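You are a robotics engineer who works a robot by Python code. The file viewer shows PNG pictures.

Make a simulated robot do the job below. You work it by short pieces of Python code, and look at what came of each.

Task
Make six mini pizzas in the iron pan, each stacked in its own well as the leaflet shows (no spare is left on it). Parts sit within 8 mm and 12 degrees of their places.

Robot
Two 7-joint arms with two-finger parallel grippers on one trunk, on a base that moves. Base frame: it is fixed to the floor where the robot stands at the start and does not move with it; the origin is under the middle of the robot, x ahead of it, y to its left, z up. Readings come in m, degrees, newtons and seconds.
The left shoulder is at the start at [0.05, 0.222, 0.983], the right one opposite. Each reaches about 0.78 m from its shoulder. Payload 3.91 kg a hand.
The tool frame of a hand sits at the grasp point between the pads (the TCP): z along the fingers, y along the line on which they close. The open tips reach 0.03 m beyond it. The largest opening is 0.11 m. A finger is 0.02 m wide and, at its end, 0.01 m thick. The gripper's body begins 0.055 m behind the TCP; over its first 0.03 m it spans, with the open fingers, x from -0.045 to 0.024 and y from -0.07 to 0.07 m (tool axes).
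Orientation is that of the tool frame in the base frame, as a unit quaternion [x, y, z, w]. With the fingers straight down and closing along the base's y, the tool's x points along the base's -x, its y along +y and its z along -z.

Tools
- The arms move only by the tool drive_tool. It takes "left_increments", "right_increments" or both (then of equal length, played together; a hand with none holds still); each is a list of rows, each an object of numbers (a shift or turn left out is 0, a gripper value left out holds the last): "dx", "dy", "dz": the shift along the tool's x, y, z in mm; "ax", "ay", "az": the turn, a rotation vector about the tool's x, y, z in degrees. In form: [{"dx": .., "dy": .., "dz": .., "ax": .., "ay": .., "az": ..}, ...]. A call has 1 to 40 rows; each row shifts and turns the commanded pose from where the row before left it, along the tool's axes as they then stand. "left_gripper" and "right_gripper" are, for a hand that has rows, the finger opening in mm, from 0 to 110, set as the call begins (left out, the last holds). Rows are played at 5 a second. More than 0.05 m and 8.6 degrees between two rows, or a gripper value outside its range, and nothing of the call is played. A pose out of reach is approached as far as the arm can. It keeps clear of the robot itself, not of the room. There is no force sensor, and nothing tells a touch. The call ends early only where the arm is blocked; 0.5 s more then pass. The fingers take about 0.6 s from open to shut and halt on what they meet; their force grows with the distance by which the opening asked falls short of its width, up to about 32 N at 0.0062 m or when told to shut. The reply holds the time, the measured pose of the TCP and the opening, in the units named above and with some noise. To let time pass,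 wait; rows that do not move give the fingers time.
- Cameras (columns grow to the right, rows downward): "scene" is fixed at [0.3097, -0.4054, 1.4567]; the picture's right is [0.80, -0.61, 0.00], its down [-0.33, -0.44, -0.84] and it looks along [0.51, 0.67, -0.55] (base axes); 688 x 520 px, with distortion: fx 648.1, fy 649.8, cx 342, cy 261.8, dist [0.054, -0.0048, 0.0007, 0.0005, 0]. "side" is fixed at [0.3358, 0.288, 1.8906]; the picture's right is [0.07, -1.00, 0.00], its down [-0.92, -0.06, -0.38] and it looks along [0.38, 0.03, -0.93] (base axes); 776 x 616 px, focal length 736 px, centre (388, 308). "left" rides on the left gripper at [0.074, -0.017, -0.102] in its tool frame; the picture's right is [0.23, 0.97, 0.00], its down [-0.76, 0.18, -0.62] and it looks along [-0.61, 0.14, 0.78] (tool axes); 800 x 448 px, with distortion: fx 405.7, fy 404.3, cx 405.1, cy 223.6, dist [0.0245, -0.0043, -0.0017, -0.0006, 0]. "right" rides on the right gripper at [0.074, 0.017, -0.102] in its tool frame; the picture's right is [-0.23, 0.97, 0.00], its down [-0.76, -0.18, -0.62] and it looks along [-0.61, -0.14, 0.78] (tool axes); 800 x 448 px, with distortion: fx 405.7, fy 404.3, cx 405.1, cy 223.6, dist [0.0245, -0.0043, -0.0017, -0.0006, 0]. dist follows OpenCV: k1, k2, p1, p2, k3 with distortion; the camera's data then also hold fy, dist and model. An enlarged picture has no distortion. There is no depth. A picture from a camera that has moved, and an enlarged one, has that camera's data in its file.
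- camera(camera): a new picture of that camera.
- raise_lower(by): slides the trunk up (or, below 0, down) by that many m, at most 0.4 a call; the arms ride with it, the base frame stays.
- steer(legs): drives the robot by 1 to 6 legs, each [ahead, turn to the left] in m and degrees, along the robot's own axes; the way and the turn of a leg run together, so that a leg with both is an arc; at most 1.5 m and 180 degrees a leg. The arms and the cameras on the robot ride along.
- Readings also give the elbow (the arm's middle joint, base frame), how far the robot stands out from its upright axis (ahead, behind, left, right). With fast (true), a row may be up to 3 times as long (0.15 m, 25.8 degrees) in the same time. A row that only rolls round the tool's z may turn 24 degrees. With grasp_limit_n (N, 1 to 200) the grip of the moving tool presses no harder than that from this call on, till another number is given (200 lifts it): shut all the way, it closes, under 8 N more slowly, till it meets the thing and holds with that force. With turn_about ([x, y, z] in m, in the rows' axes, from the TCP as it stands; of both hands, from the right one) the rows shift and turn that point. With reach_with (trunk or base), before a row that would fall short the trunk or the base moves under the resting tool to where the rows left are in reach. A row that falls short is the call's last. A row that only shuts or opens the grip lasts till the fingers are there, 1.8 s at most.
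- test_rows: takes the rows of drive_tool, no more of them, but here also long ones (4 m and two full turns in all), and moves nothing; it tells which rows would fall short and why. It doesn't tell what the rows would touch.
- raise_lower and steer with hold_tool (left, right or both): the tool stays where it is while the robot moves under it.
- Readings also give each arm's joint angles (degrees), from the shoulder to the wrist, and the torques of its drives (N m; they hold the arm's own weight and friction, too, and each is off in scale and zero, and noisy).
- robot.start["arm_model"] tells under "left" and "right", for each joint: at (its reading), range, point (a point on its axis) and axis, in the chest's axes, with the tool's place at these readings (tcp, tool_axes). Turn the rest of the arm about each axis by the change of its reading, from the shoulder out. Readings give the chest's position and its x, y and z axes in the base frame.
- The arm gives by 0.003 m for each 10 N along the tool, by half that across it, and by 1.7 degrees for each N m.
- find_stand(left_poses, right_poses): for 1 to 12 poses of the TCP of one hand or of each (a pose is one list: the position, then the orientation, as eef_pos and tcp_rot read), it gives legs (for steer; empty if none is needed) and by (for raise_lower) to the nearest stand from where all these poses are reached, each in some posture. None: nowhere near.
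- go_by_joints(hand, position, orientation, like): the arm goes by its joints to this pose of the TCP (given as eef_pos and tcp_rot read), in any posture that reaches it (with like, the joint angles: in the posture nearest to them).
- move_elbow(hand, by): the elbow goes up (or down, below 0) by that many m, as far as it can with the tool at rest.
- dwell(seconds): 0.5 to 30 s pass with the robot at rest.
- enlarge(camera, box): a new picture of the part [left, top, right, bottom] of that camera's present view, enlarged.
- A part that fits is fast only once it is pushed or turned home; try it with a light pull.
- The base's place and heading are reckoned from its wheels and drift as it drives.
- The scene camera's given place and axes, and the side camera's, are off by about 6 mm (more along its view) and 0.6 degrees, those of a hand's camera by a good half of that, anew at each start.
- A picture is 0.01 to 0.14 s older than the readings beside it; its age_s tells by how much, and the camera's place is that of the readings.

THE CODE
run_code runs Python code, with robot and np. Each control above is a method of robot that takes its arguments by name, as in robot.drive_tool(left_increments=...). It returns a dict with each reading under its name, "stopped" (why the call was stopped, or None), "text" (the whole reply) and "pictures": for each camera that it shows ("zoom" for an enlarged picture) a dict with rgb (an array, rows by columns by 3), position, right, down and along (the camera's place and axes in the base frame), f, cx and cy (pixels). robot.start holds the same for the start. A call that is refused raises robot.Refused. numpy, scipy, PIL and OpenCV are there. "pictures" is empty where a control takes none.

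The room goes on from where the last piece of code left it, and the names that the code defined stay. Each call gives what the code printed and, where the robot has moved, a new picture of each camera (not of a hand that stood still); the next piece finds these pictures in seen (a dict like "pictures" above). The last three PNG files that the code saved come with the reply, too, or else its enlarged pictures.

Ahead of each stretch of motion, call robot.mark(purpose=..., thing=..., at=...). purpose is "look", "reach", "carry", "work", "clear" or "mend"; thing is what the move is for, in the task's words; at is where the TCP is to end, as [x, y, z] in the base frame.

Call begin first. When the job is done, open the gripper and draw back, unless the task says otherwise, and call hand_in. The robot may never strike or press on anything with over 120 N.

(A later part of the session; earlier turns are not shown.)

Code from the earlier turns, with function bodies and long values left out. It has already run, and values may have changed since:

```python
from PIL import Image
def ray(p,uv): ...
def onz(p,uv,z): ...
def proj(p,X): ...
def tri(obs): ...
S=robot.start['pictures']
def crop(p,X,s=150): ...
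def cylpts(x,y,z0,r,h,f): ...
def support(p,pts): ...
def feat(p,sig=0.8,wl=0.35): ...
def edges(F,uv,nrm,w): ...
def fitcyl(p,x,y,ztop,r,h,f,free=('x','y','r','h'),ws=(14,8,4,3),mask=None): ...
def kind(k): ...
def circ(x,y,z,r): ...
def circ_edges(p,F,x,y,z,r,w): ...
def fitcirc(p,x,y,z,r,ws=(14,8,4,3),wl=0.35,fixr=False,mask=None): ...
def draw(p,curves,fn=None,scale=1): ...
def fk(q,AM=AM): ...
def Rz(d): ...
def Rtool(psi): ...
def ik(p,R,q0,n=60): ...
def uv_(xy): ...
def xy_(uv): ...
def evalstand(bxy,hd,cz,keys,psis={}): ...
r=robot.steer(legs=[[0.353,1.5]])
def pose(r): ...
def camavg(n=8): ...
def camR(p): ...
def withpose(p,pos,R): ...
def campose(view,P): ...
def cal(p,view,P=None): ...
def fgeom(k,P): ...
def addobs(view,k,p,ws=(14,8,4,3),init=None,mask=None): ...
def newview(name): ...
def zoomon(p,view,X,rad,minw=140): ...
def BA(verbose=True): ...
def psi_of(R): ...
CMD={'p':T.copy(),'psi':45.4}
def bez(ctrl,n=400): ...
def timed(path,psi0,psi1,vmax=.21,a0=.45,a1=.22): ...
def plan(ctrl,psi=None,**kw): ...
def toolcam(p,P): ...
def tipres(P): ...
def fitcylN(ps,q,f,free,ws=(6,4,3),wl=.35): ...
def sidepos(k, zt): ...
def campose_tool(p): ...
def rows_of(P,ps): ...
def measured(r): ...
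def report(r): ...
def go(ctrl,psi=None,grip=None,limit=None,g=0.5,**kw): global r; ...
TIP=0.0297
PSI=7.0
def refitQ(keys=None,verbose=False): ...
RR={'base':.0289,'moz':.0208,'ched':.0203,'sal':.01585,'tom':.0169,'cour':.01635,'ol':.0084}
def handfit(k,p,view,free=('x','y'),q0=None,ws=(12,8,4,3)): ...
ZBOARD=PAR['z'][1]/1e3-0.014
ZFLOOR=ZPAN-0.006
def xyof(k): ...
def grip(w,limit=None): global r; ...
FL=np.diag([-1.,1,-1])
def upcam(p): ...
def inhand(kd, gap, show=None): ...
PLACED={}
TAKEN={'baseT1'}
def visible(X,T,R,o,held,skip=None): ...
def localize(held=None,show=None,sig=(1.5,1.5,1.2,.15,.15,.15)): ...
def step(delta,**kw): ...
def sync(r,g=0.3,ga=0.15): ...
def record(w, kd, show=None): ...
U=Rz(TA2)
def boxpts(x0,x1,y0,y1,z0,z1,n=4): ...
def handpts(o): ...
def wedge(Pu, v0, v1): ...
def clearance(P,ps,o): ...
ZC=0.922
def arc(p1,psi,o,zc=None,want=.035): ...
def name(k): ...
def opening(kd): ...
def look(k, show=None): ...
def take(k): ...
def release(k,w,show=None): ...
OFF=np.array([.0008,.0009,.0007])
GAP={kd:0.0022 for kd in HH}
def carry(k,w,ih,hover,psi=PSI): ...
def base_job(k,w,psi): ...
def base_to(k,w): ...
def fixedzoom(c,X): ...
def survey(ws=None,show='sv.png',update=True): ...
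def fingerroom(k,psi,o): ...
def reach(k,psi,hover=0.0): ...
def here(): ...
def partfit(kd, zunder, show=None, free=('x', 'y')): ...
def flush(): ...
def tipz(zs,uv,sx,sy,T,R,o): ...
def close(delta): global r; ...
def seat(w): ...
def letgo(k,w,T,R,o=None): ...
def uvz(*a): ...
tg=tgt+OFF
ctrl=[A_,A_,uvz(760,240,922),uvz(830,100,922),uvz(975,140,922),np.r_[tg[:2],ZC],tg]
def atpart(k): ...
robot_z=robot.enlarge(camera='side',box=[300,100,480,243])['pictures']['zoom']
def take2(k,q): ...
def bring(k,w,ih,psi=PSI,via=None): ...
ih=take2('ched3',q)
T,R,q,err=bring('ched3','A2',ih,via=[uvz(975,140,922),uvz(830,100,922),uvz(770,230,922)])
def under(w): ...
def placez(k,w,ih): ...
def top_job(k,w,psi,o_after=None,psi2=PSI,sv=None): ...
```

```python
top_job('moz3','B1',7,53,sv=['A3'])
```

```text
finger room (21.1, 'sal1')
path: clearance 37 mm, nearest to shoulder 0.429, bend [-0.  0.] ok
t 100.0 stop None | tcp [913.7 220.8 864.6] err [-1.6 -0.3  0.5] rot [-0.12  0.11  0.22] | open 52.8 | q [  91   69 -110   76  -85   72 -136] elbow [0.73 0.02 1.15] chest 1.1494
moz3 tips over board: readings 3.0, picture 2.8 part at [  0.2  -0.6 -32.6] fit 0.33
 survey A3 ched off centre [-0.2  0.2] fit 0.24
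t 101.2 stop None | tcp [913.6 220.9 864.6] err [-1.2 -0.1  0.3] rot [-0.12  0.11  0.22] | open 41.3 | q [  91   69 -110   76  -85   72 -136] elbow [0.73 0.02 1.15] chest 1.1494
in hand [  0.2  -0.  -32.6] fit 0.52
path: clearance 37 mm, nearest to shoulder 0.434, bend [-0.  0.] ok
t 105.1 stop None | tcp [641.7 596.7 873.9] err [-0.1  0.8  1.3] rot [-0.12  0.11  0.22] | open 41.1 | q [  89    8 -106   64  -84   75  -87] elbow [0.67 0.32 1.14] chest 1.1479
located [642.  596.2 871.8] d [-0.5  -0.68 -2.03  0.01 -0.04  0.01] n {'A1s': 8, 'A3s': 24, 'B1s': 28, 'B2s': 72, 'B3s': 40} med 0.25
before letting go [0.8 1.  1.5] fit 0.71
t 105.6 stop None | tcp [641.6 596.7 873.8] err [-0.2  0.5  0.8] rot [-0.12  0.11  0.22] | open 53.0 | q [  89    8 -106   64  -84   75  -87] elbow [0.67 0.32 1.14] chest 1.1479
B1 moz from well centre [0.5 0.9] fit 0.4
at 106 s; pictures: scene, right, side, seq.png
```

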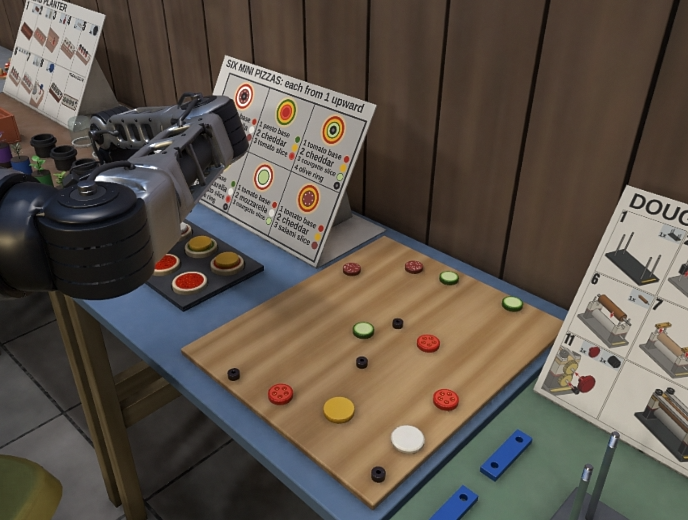

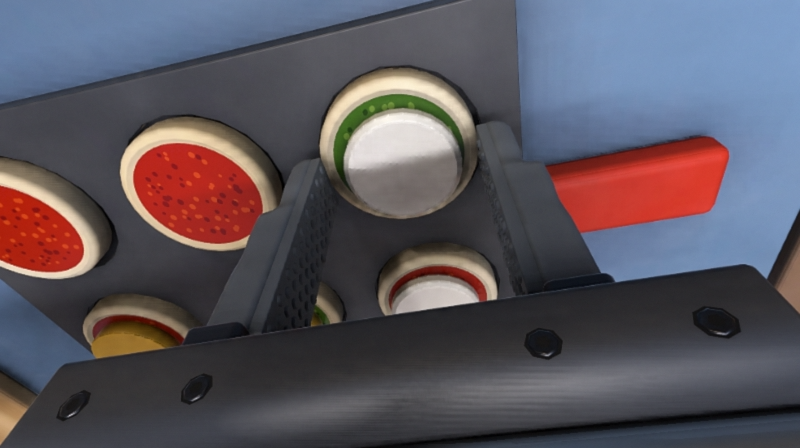

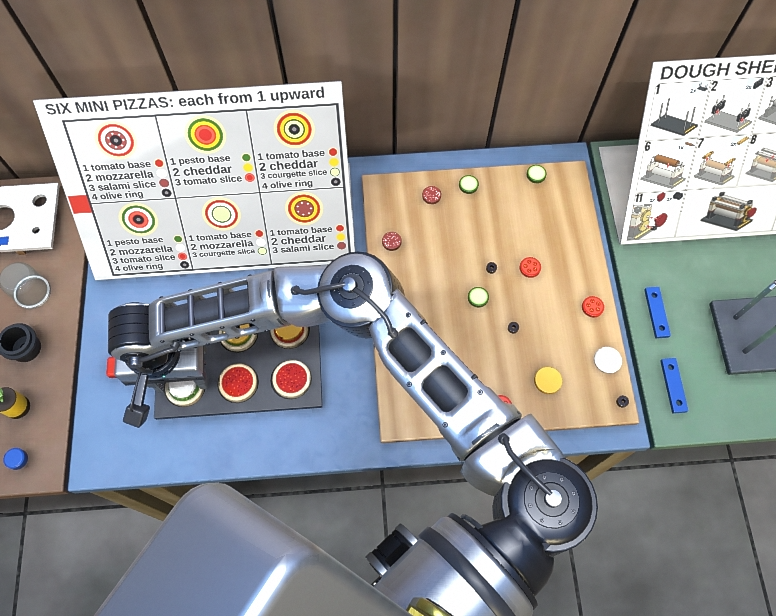

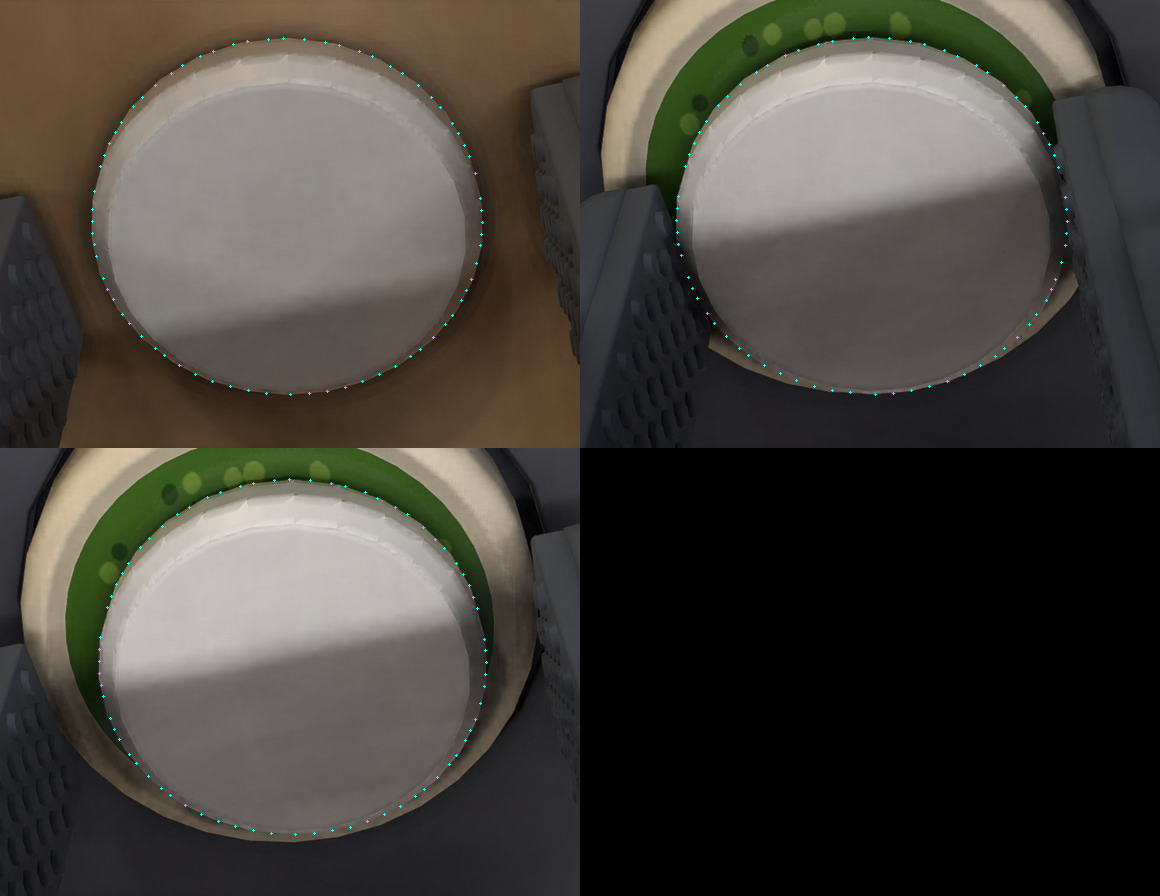

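```python
top_job('moz2','B2',-5,53,sv=['B1'])
```

```text
finger room (40.5, 'ched2')
path: clearance 168 mm, nearest to shoulder 0.244, bend [-0.  0.] ok
t 110.2 stop None | tcp [710.7 -44.7 863.8] err [-1.8 -1.2 -0.3] rot [-0.12 -0.11 -0.16] | open 53.0 | q [  97  137 -111  120 -103   79 -144] elbow [ 0.46 -0.17  1.11] chest 1.1442
moz2 tips over board: readings 2.5, picture 2.8 part at [  0.7   2.2 -32.3] fit 0.49
 survey B1 moz off centre [0.4 0.8] fit 0.23
t 111.5 stop None | tcp [710.9 -44.6 863.9] err [-1.  -0.8 -0.1] rot [-0.   -0.11 -0.16] | open 41.3 | q [  97  137 -111  120 -103   79 -144] elbow [ 0.46 -0.17  1.11] chest 1.1442
in hand [  0.5  -0.  -32.3] fit 0.46
path: clearance 168 mm, nearest to shoulder 0.244, bend [-0.  0.] ok
t 115.9 stop None | tcp [652.2 518.3 872.1] err [ 0.8  1.7 -0.2] rot [ 0.02 -0.34 -0.35] | open 40.9 | q [  88   25 -104   87  -91   75  -78] elbow [0.72 0.25 1.14] chest 1.151
located [651.  517.2 870.4] d [-2.01 -0.59 -1.28 -0.06 -0.06 -0.02] n {'A1s': 16, 'B1s': 39, 'B2s': 27, 'B3s': 72} med 0.21
before letting go [ 1.2  1.4 -0. ] fit 0.59
t 116.5 stop None | tcp [652.1 518.3 872. ] err [ 0.4  1.2 -0.3] rot [ 0.02 -0.34  0.22] | open 53.1 | q [  88   25 -104   87  -91   75  -79] elbow [0.72 0.25 1.14] chest 1.151
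B2 moz from well centre [1.2 1.3] fit 0.52
at 117 s; pictures: scene, right, side, seq.png
```

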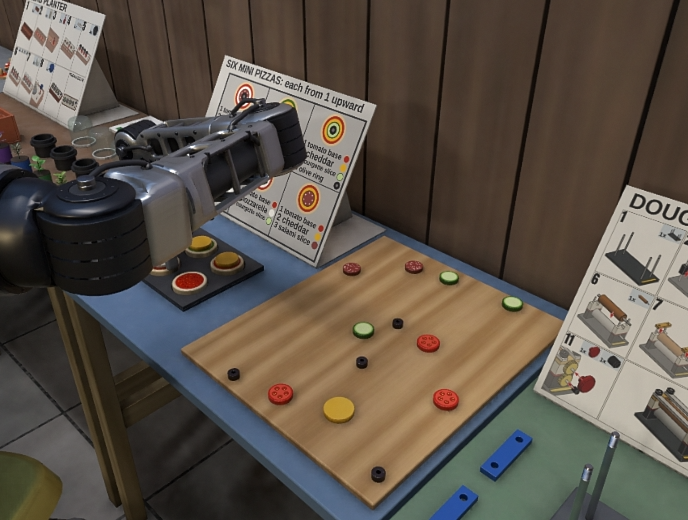

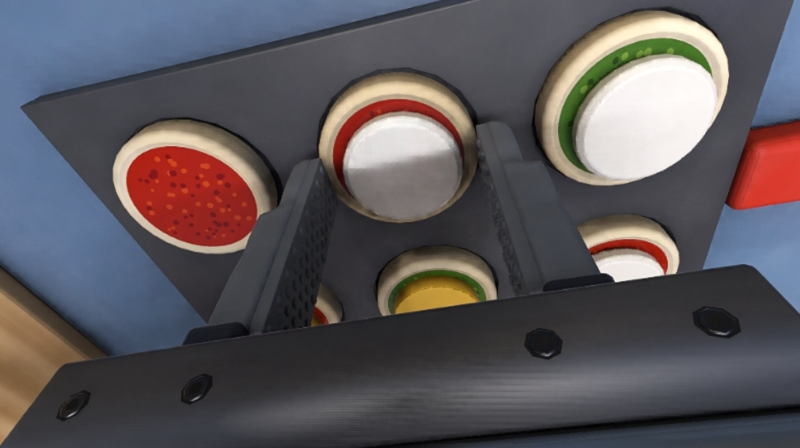

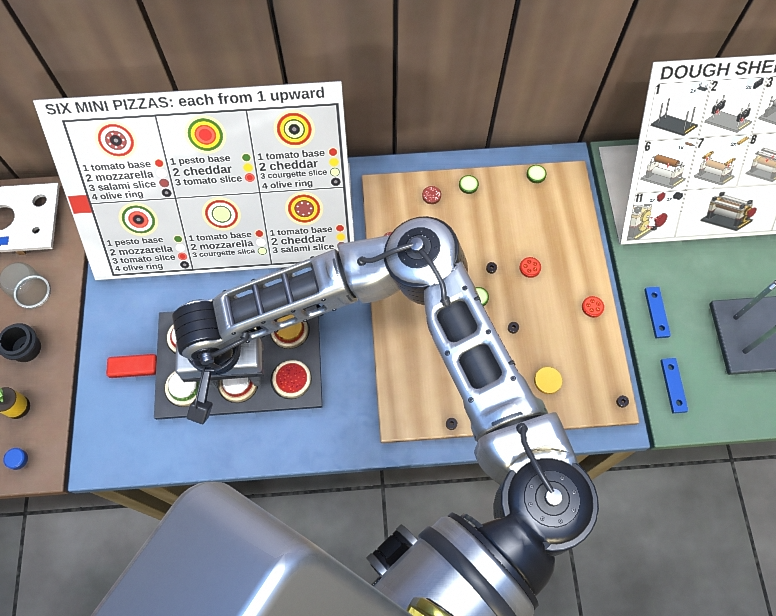

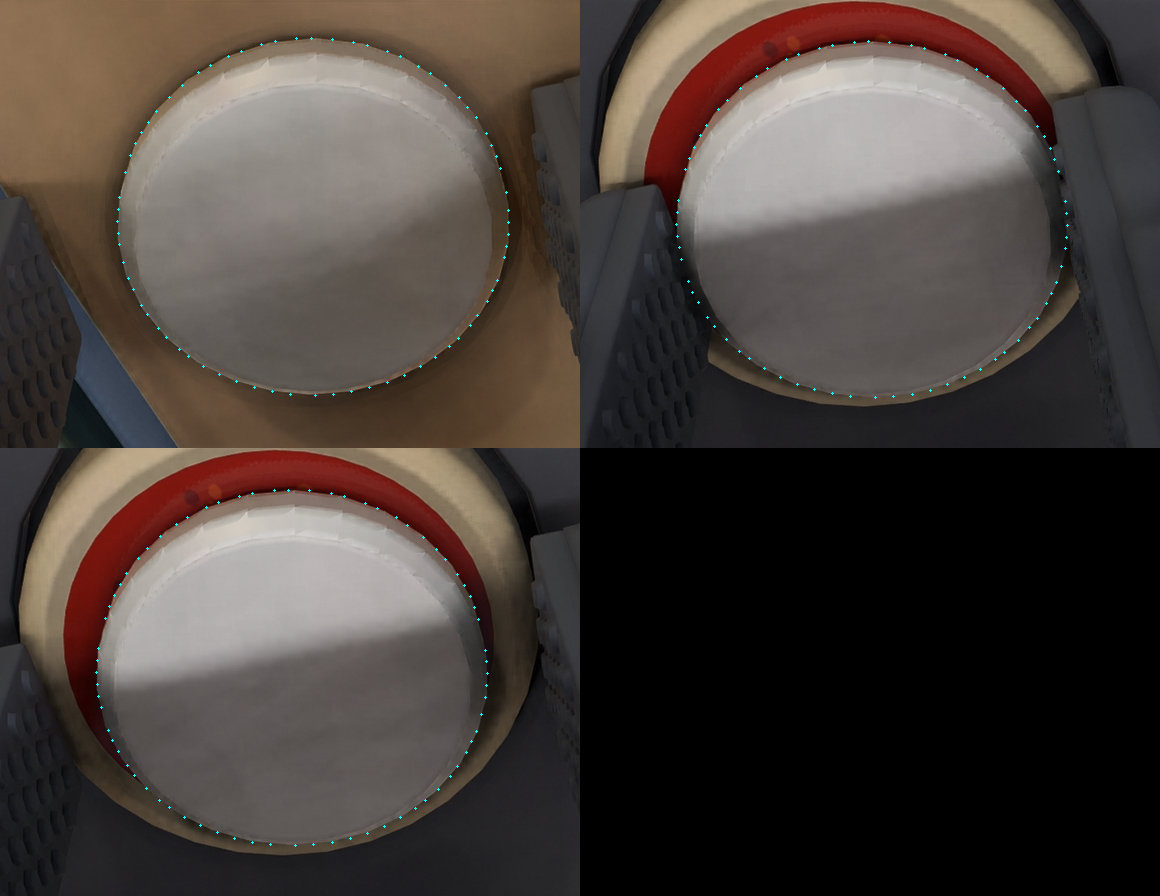

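```python
top_job('ched2','B3',5,50,sv=['B2'])
```

```text
finger room (29.7, 'tom1')
path: clearance 167 mm, nearest to shoulder 0.231, bend [0.04 0.  ] ok
t 120.3 stop None | tcp [676.4  48.9 863.4] err [ 0.4  0.3 -0.7] rot [0.23 0.01 0.16] | open 53.1 | q [  92  128 -115  135 -108   74 -130] elbow [ 0.5  -0.17  1.14] chest 1.1487
ched2 tips over board: readings 1.8, picture 1.3 part at [  0.2   1.1 -31.3] fit 0.29
 survey B2 moz off centre [0.5 1.2] fit 0.27
t 121.6 stop None | tcp [676.3  48.8 863.4] err [ 0.2  0.1 -0.5] rot [0.23 0.01 0.16] | open 39.9 | q [  92  128 -115  135 -108   74 -130] elbow [ 0.5  -0.17  1.14] chest 1.1487
in hand [  0.2   0.  -31.3] fit 0.53
path: clearance 167 mm, nearest to shoulder 0.233, bend [0.04 0.  ] ok
t 125.1 stop None | tcp [660.5 437.2 871.8] err [-0.7  0.8  0.6] rot [-0.01  0.11  0.11] | open 39.9 | q [  90   40 -107  105  -94   74  -76] elbow [0.74 0.17 1.14] chest 1.1488
located [659.8 435.8 869.5] d [-0.25 -1.13 -2.02  0.01  0.03 -0.06] n {'A2s': 13, 'B2s': 39, 'B3s': 18} med 0.24
before letting go [-1.   0.4  0.5] fit 0.49
t 125.7 stop None | tcp [660.3 437.1 871.8] err [-0.7  0.5  0.4] rot [0.11 0.12 0.11] | open 49.9 | q [  90   40 -107  105  -94   74  -76] elbow [0.74 0.17 1.14] chest 1.1488
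B3 ched from well centre [-0.9 -0.4] fit 0.87
at 126 s; pictures: scene, right, side, seq.png
```

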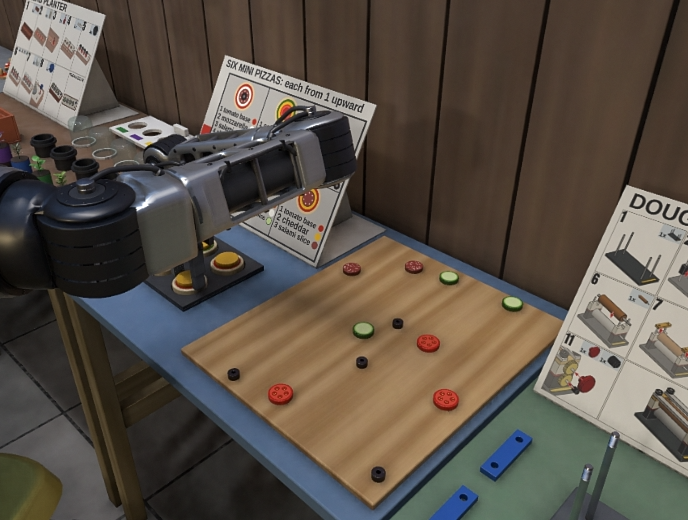

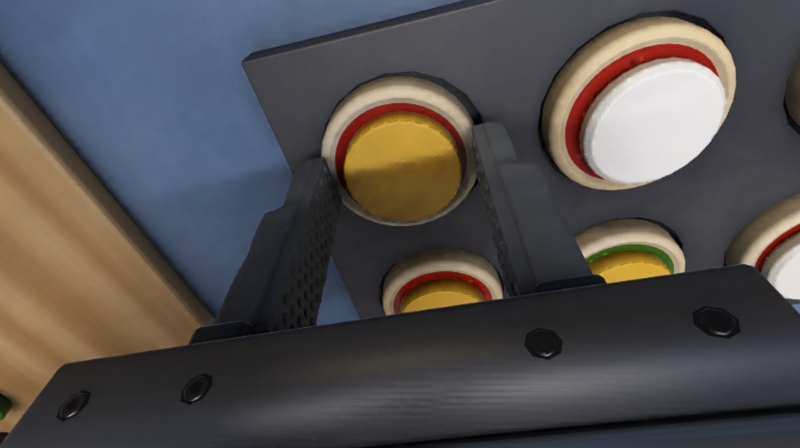

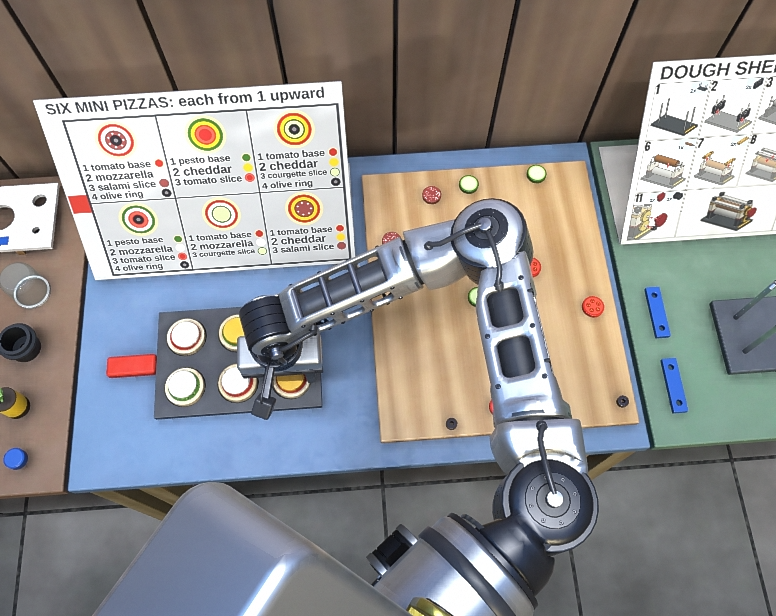

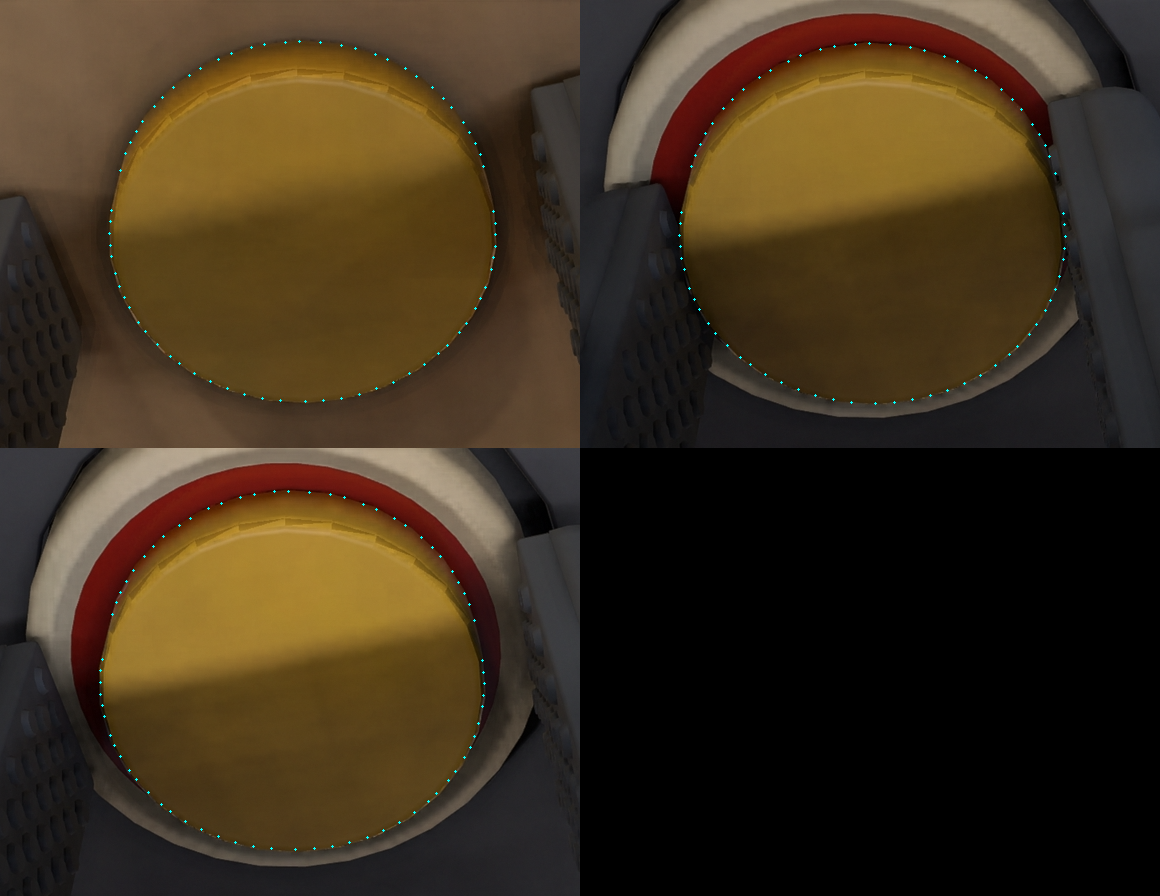

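```python
ZC=0.928
tg=np.r_[xyof('sal1'),ZBOARD+GAP['sal']+TIP]
for psi in (7,17,22,27,32,37): print(psi,(clearance([tg],[psi],50)*1e3).round(1),fingerroom('sal1',psi,50))
ctrl=arc(tg,29,50); P,ps,rows=plan(ctrl,29,a1=.18); cl=clearance(P,ps,50)
print(np.c_[(P@U*1e3).round(0),ps.round(0),(cl*1e3).round(0)]); print(robot.test_rows(right_increments=rows)['text'])
```

```text
7 [4.6] (64.4, 'sal2')
17 [11.3] (60.1, 'sal2')
22 [15.8] (58.5, 'sal2')
27 [18.8] (57.3, 'sal2')
32 [19.3] (56.5, 'sal2')
37 [16.9] (56.1, 'sal2')
path: clearance 19 mm, nearest to shoulder 0.373, bend [-0.   -0.08] ok
[[708. 355. 871.   7. 167.]
 [708. 355. 881.   7. 172.]
 [713. 348. 905.   8. 179.]
 [736. 322. 919.   9. 166.]
 [763. 293. 924.  12. 142.]
 [792. 266. 926.  16. 117.]
 [823. 241. 926.  19.  93.]
 [856. 218. 925.  23.  70.]
 [887. 200. 922.  26.  48.]
 [913. 189. 913.  28.  27.]
 [927. 185. 895.  29.  19.]
 [929. 185. 878.  29.  19.]
 [929. 184. 868.  29.  19.]
 [929. 184. 863.  29.  19.]]
every row is in reach
at 126 s; pictures: scene, side
```

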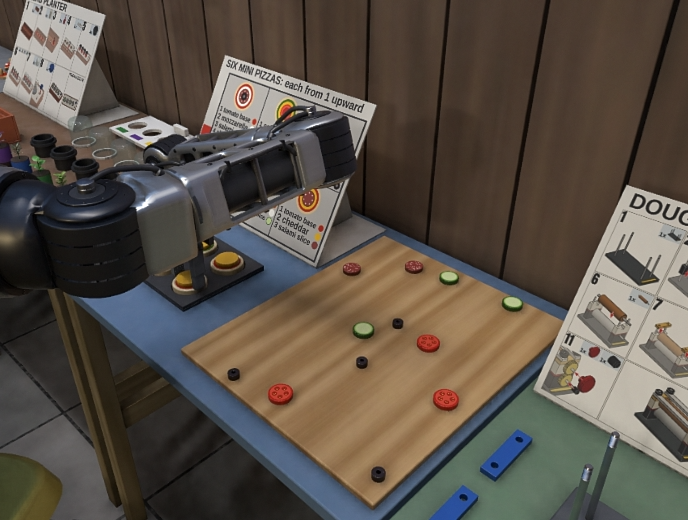

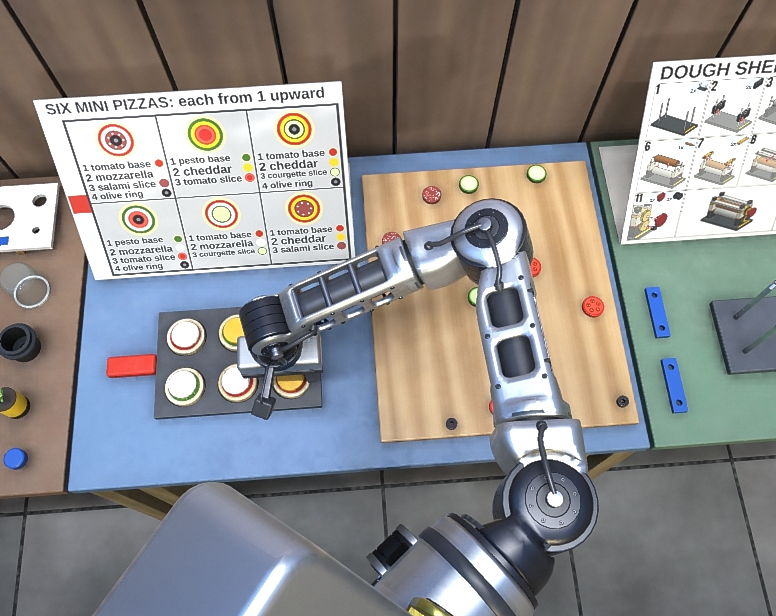

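```python
top_job('sal1','A1',29,45,sv=['B3'])
```

```text
finger room (56.9, 'sal2')
path: clearance 18 mm, nearest to shoulder 0.373, bend [-0.   -0.08] ok
t 128.6 stop None | tcp [900.6 296.  862.9] err [-0.4  1.1 -1.2] rot [-0.03  0.11 -0.15] | open 49.9 | q [  87   59 -105   73  -86   73 -151] elbow [0.74 0.07 1.14] chest 1.1523
sal1 tips over board: readings 1.3, picture 1.6 part at [ -0.9   0.4 -31.2] fit 0.4
 survey B3 ched off centre [-1.  -0.8] fit 0.28
t 130.4 stop None | tcp [900.6 296.  862.9] err [-0.3  0.8 -0.9] rot [-0.03  0.11 -0.15] | open 31.3 | q [  87   59 -105   73  -86   73 -151] elbow [0.74 0.07 1.14] chest 1.1523
in hand [ -0.9  -0.  -31.2] fit 0.46
path: clearance 20 mm, nearest to shoulder 0.438, bend [-0.12 -0.08] ok
t 133.8 stop None | tcp [723.5 604.1 878.4] err [ 0.5 -1.1 -0.5] rot [ 0.  0. -0.] | open 31.3 | q [  85    6 -101   43  -85   78 -105] elbow [0.66 0.33 1.13] chest 1.1524
located [722.3 604.  877.7] d [-0.72 -0.51 -0.47  0.16 -0.02  0.12] n {'A1s': 29, 'A2s': 41, 'A3s': 31, 'B2s': 9} med 0.23
before letting go [ 0.1 -0.4  0.3] fit 0.62
t 134.3 stop None | tcp [723.5 604.2 878.3] err [ 0.3 -0.6 -0.5] rot [ 0.  0. -0.] | open 45.2 | q [  85    6 -101   43  -85   78 -105] elbow [0.66 0.33 1.13] chest 1.1524
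A1 sal from well centre [-0.  -1.1] fit 0.73
at 134 s; pictures: scene, right, side, seq.png
```

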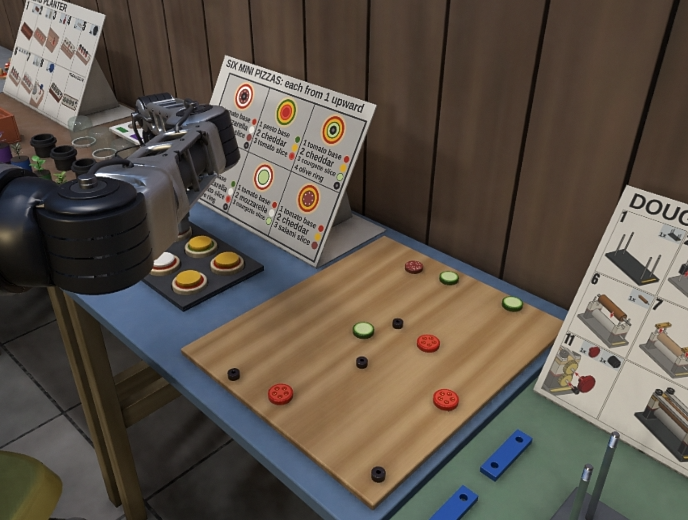

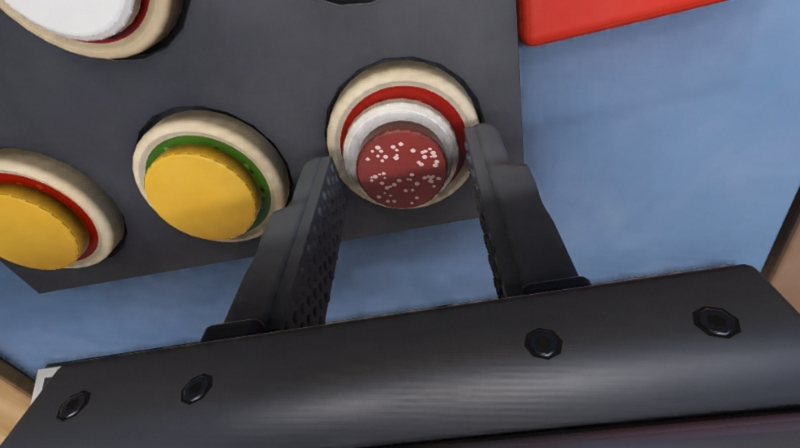

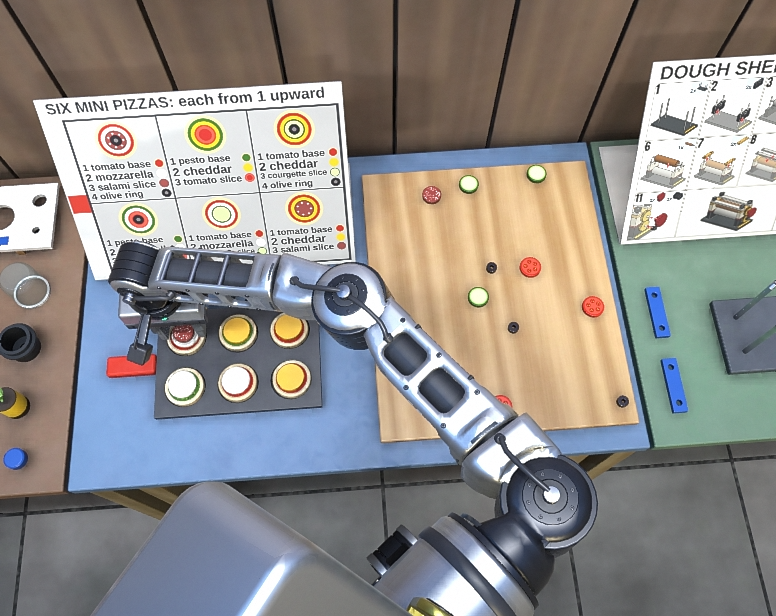

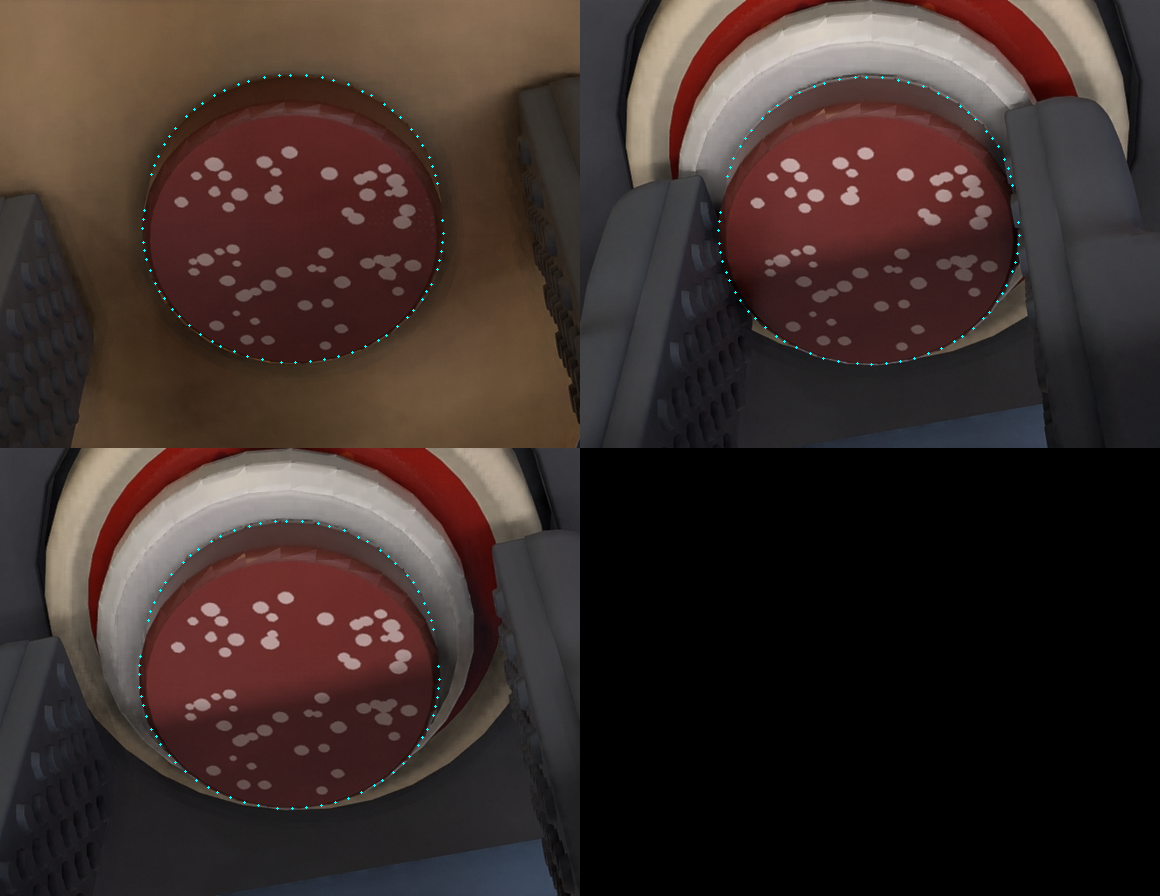

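```python
for kd in GAP:
    if kd!='base': GAP[kd]=0.0030
def placez(k,w,ih): return max(under(w)+.0009-ih[2],under(w)+TIP+.0025)
top_job('tom3','A2',2,45,sv=['A1'])
```

```text
finger room (20.0, 'ol4')
path: clearance 84 mm, nearest to shoulder 0.388, bend [-0.  0.] ok
t 138.4 stop None | tcp [862.5  71.2 864.9] err [-1.5  0.9  0.5] rot [-0.23 -0.    0.06] | open 45.2 | q [  92   97 -109   94  -92   72 -140] elbow [ 0.65 -0.1   1.14] chest 1.1503
tom3 tips over board: readings 3.5, picture 2.6 part at [  0.6   0.7 -32.8] fit 0.5
 survey A1 sal off centre [ 0.  -0.8] fit 0.24
t 140.2 stop None | tcp [862.4  71.2 864.9] err [-1.2  0.6  0.3] rot [-0.23 -0.    0.06] | open 32.6 | q [  92   97 -109   94  -92   72 -140] elbow [ 0.64 -0.1   1.14] chest 1.1503
in hand [  0.6  -0.1 -32.8] fit 0.69
path: clearance 91 mm, nearest to shoulder 0.384, bend [-0.  0.] ok
t 144.1 stop None | tcp [732.9 525.5 880.3] err [ 2.  -0.7 -0.4] rot [-0.34 -0.14 -0.23] | open 32.6 | q [  88   25 -104   71  -86   76  -95] elbow [0.72 0.25 1.14] chest 1.1531
located [731.9 524.8 879.3] d [-0.5  -0.84 -0.99  0.22 -0.    0.  ] n {'A1s': 37, 'A2s': 30, 'A3s': 41, 'B3s': 13} med 0.23
before letting go [ 1.7 -0.8  0.3] fit 0.62
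t 144.7 stop None | tcp [732.9 525.6 880.3] err [ 1.4 -0.4 -0.3] rot [-0.22 -0.13  0.11] | open 44.7 | q [  88   25 -104   71  -86   76  -96] elbow [0.72 0.25 1.14] chest 1.1532
A2 tom from well centre [ 1.  -0.7] fit 0.66
at 145 s; pictures: scene, right, side, seq.png
```

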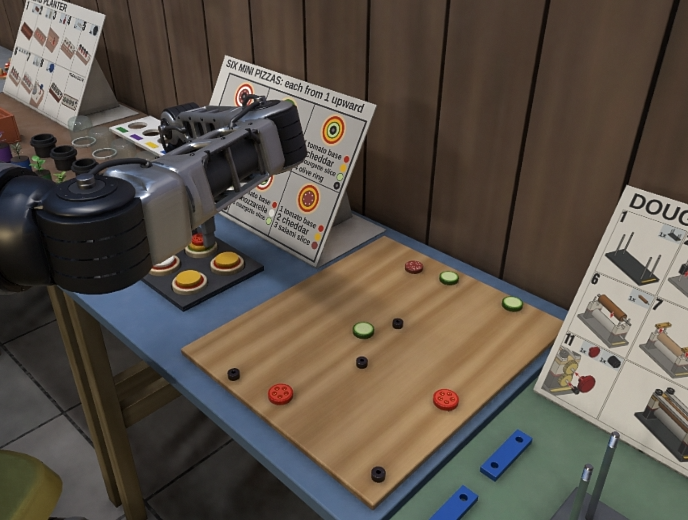

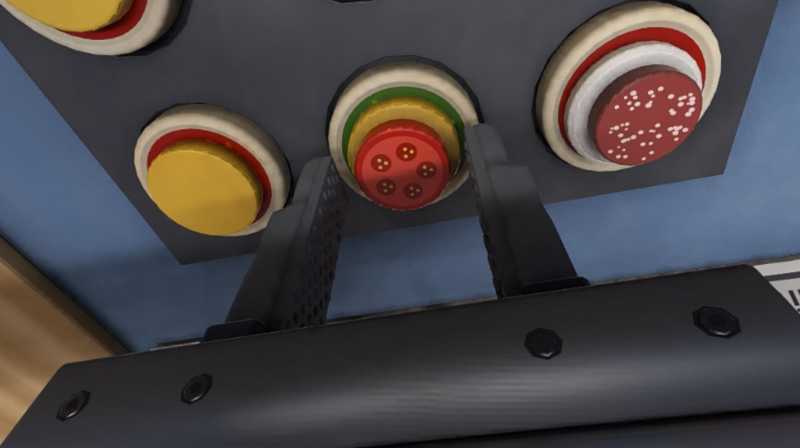

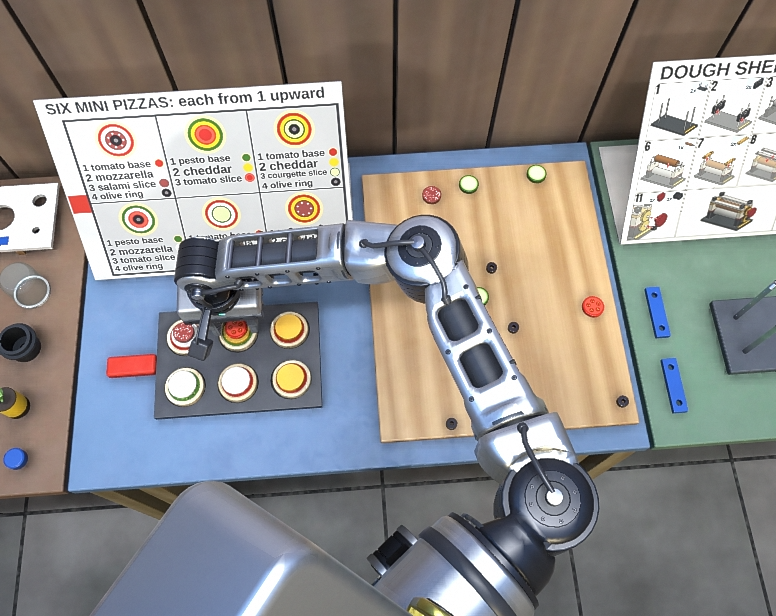

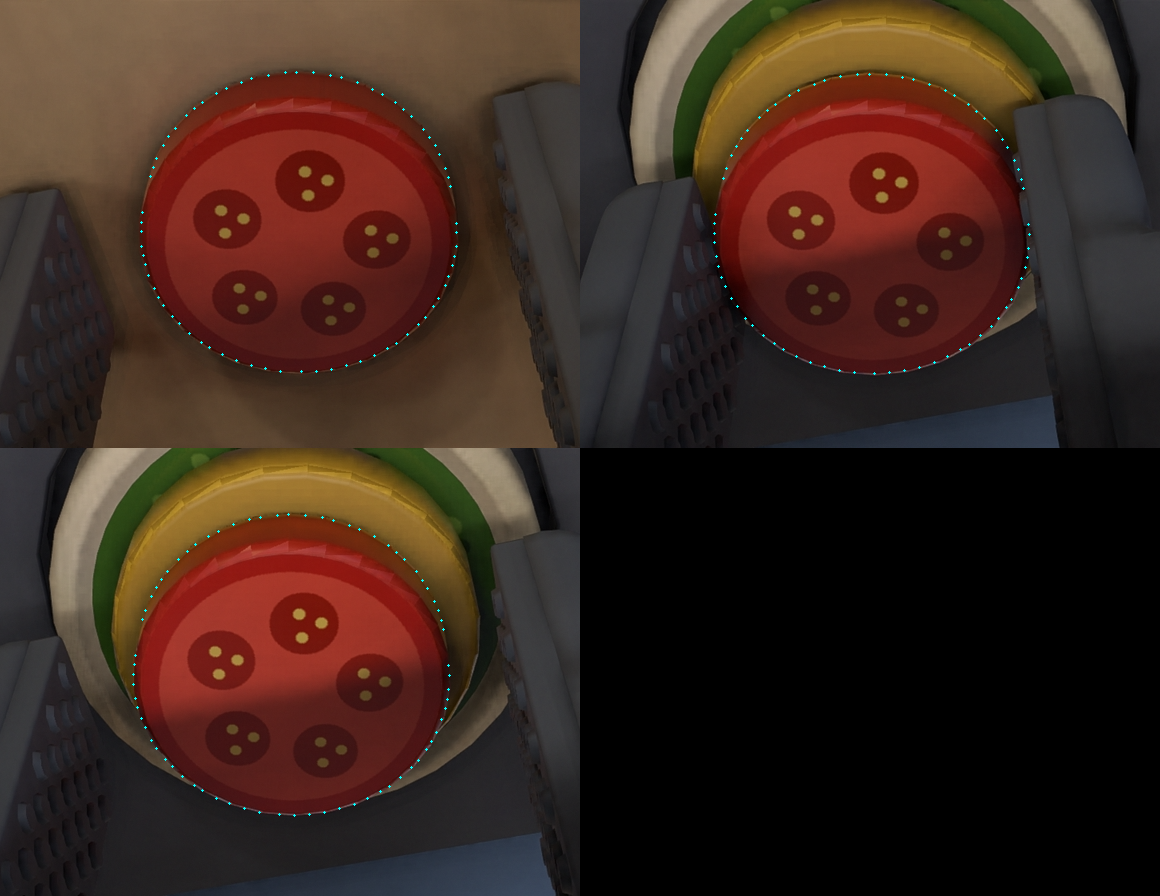

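```python
print('table far edge',(onz(cal(S['side'],'side'),(470,149),.8195)@U).round(3))
top_job('cour2','A3',-3,45,sv=['A2'])
```

```text
table far edge [1.108 0.033 0.82 ]
finger room (15.2, 'sal2')
path: clearance 39 mm, nearest to shoulder 0.430, bend [-0.12 -0.08] ok
t 148.4 stop None | tcp [1013.8  170.3  863.2] err [-0.7  0.5 -1.2] rot [-0.11  0.   -0.09] | open 44.7 | q [  82   54 -104   28  -74   76 -158] elbow [0.74 0.1  1.12] chest 1.1494
cour2 tips over board: readings 1.9, picture 2.0 part at [ -1.    0.5 -31.6] fit 0.71
 survey A2 tom off centre [ 1.2 -0.6] fit 0.22
t 149.8 stop None | tcp [1014.8  170.9  864.4] err [0.5 0.9 0.3] rot [0.   0.   0.02] | open 32.2 | q [  82   54 -104   28  -74   76 -158] elbow [0.74 0.1  1.12] chest 1.1494
in hand [ -1.6  -0.1 -31.6] fit 0.8
path: clearance 36 mm, nearest to shoulder 0.430, bend [-0.   -0.08] ok
t 153.4 stop None | tcp [742.9 446.4 880.3] err [ 0.3 -0.8  0.7] rot [-0.01  0.23 -0.12] | open 32.2 | q [  90   41 -106   89  -89   74  -93] elbow [0.74 0.17 1.15] chest 1.1536
located [742.9 445.7 879.5] d [-0.04 -0.32 -1.   -0.01 -0.01  0.03] n {'A2s': 40, 'A3s': 32} med 0.2
before letting go [ 0.5 -0.7  1.7] fit 1.36
t 153.9 stop None | tcp [742.9 446.4 880.2] err [ 0.2 -0.6  0.4] rot [-0.01  0.23 -0.12] | open 45.1 | q [  90   41 -106   89  -89   74  -93] elbow [0.74 0.17 1.15] chest 1.1536
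A3 cour from well centre [ 0.4 -0.7] fit 0.87
at 154 s; pictures: scene, right, side, seq.png
```

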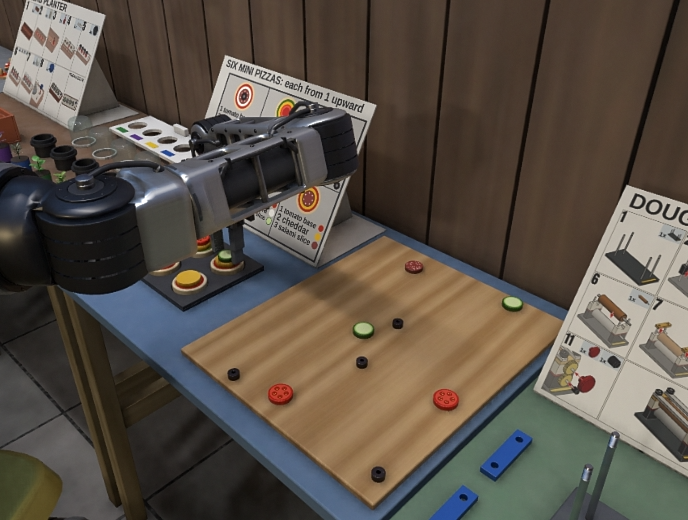

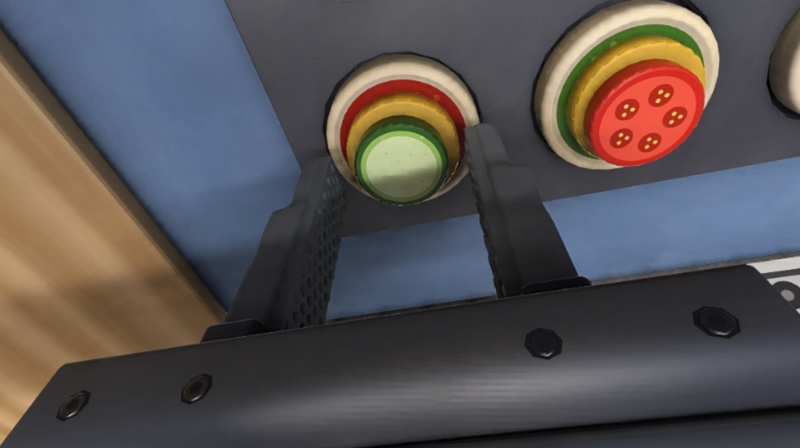

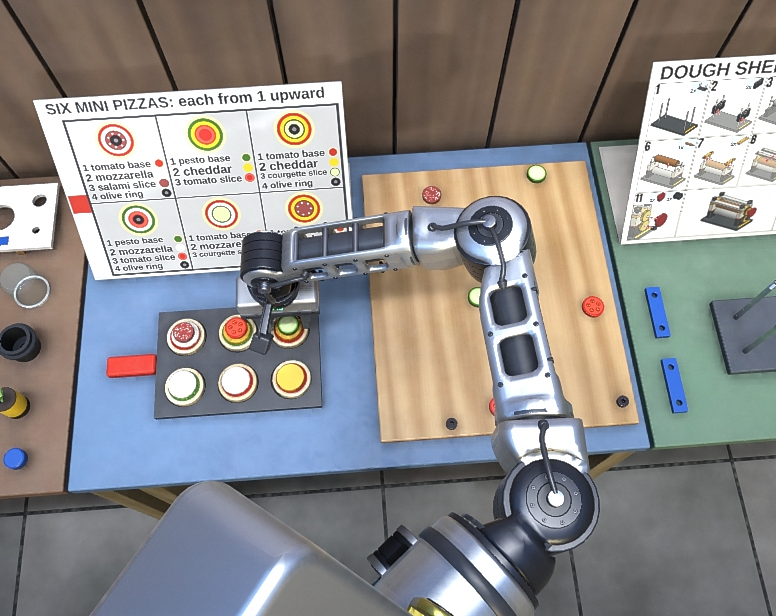

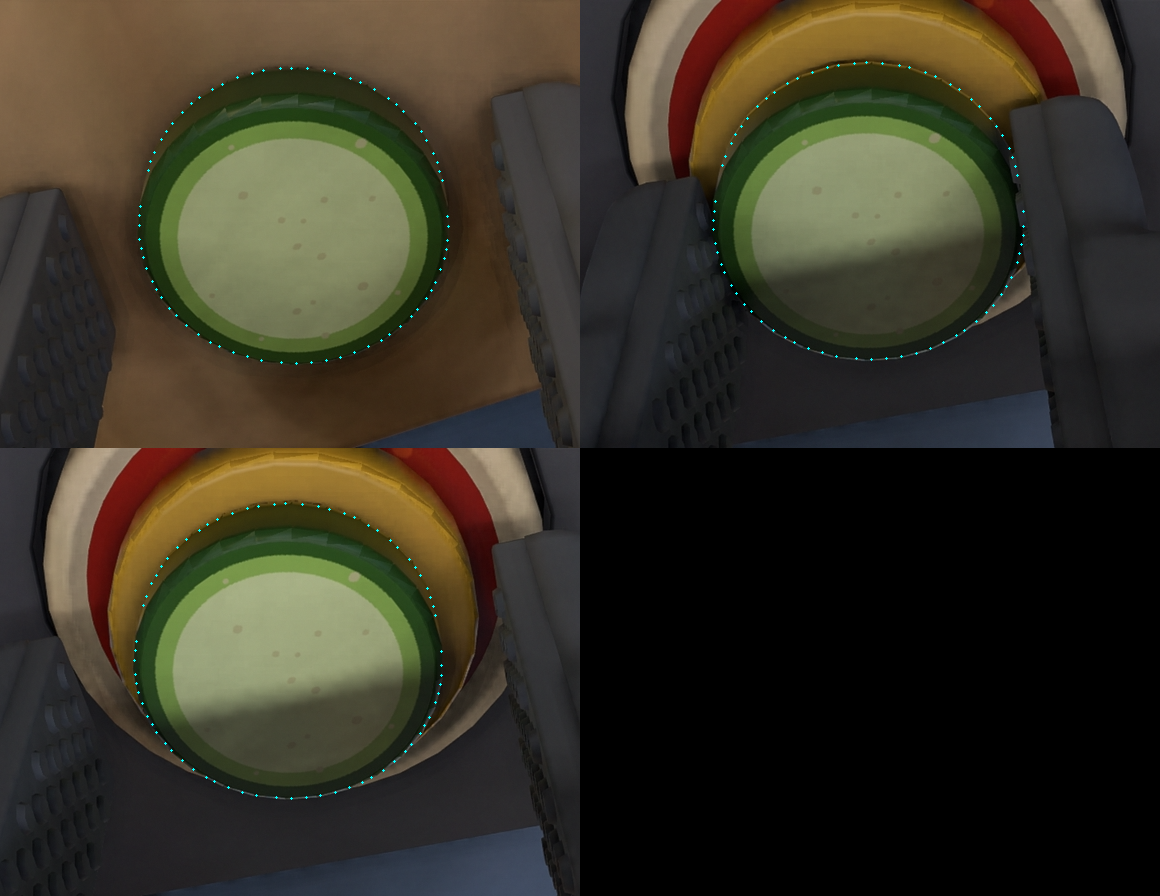

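```python
top_job('tom2','B1',-3,45,sv=['A3'])
```

```text
finger room (88.4, 'ol3')
path: clearance 100 mm, nearest to shoulder 0.331, bend [-0.  0.] ok
t 157.7 stop None | tcp [798.4 -26.2 865.9] err [-1.3 -0.1  1.5] rot [ 0.11 -0.12  0.25] | open 45.1 | q [ 100  120 -113  103  -98   77 -146] elbow [ 0.55 -0.15  1.12] chest 1.1517
tom2 tips over board: readings 3.9, picture 3.6 part at [ -0.1   1.2 -33.4] fit 0.46
 survey A3 cour off centre [ 0.5 -0.3] fit 0.27
t 158.9 stop None | tcp [798.3 -26.1 865.9] err [-1.   0.1  1. ] rot [-0.   -0.11  0.25] | open 32.8 | q [ 100  120 -113  103  -98   77 -146] elbow [ 0.55 -0.15  1.12] chest 1.1517
in hand [  0.1   0.  -33.4] fit 0.75
path: clearance 104 mm, nearest to shoulder 0.304, bend [-0.  0.] ok
t 163.4 stop None | tcp [642.  595.6 880.1] err [-0.5 -0.9 -1.1] rot [ 0.01 -0.23 -0.12] | open 32.7 | q [  88    9 -104   65  -86   77  -86] elbow [0.67 0.32 1.14] chest 1.1495
located [642.  595.6 879.2] d [-0.59 -0.47 -1.69  0.13  0.01  0.11] n {'A1s': 14, 'A3s': 28, 'B1s': 32, 'B2s': 36, 'B3s': 31} med 0.04
before letting go [ 0.4 -0.4  0.2] fit 0.51
t 164.0 stop None | tcp [642.1 595.5 880.1] err [-0.3 -0.7 -0.8] rot [ 0.01 -0.23 -0.12] | open 44.7 | q [  88    9 -104   65  -86   77  -86] elbow [0.67 0.32 1.14] chest 1.1495
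B1 tom from well centre [0.4 0. ] fit 0.49
at 164 s; pictures: scene, right, side, seq.png
```

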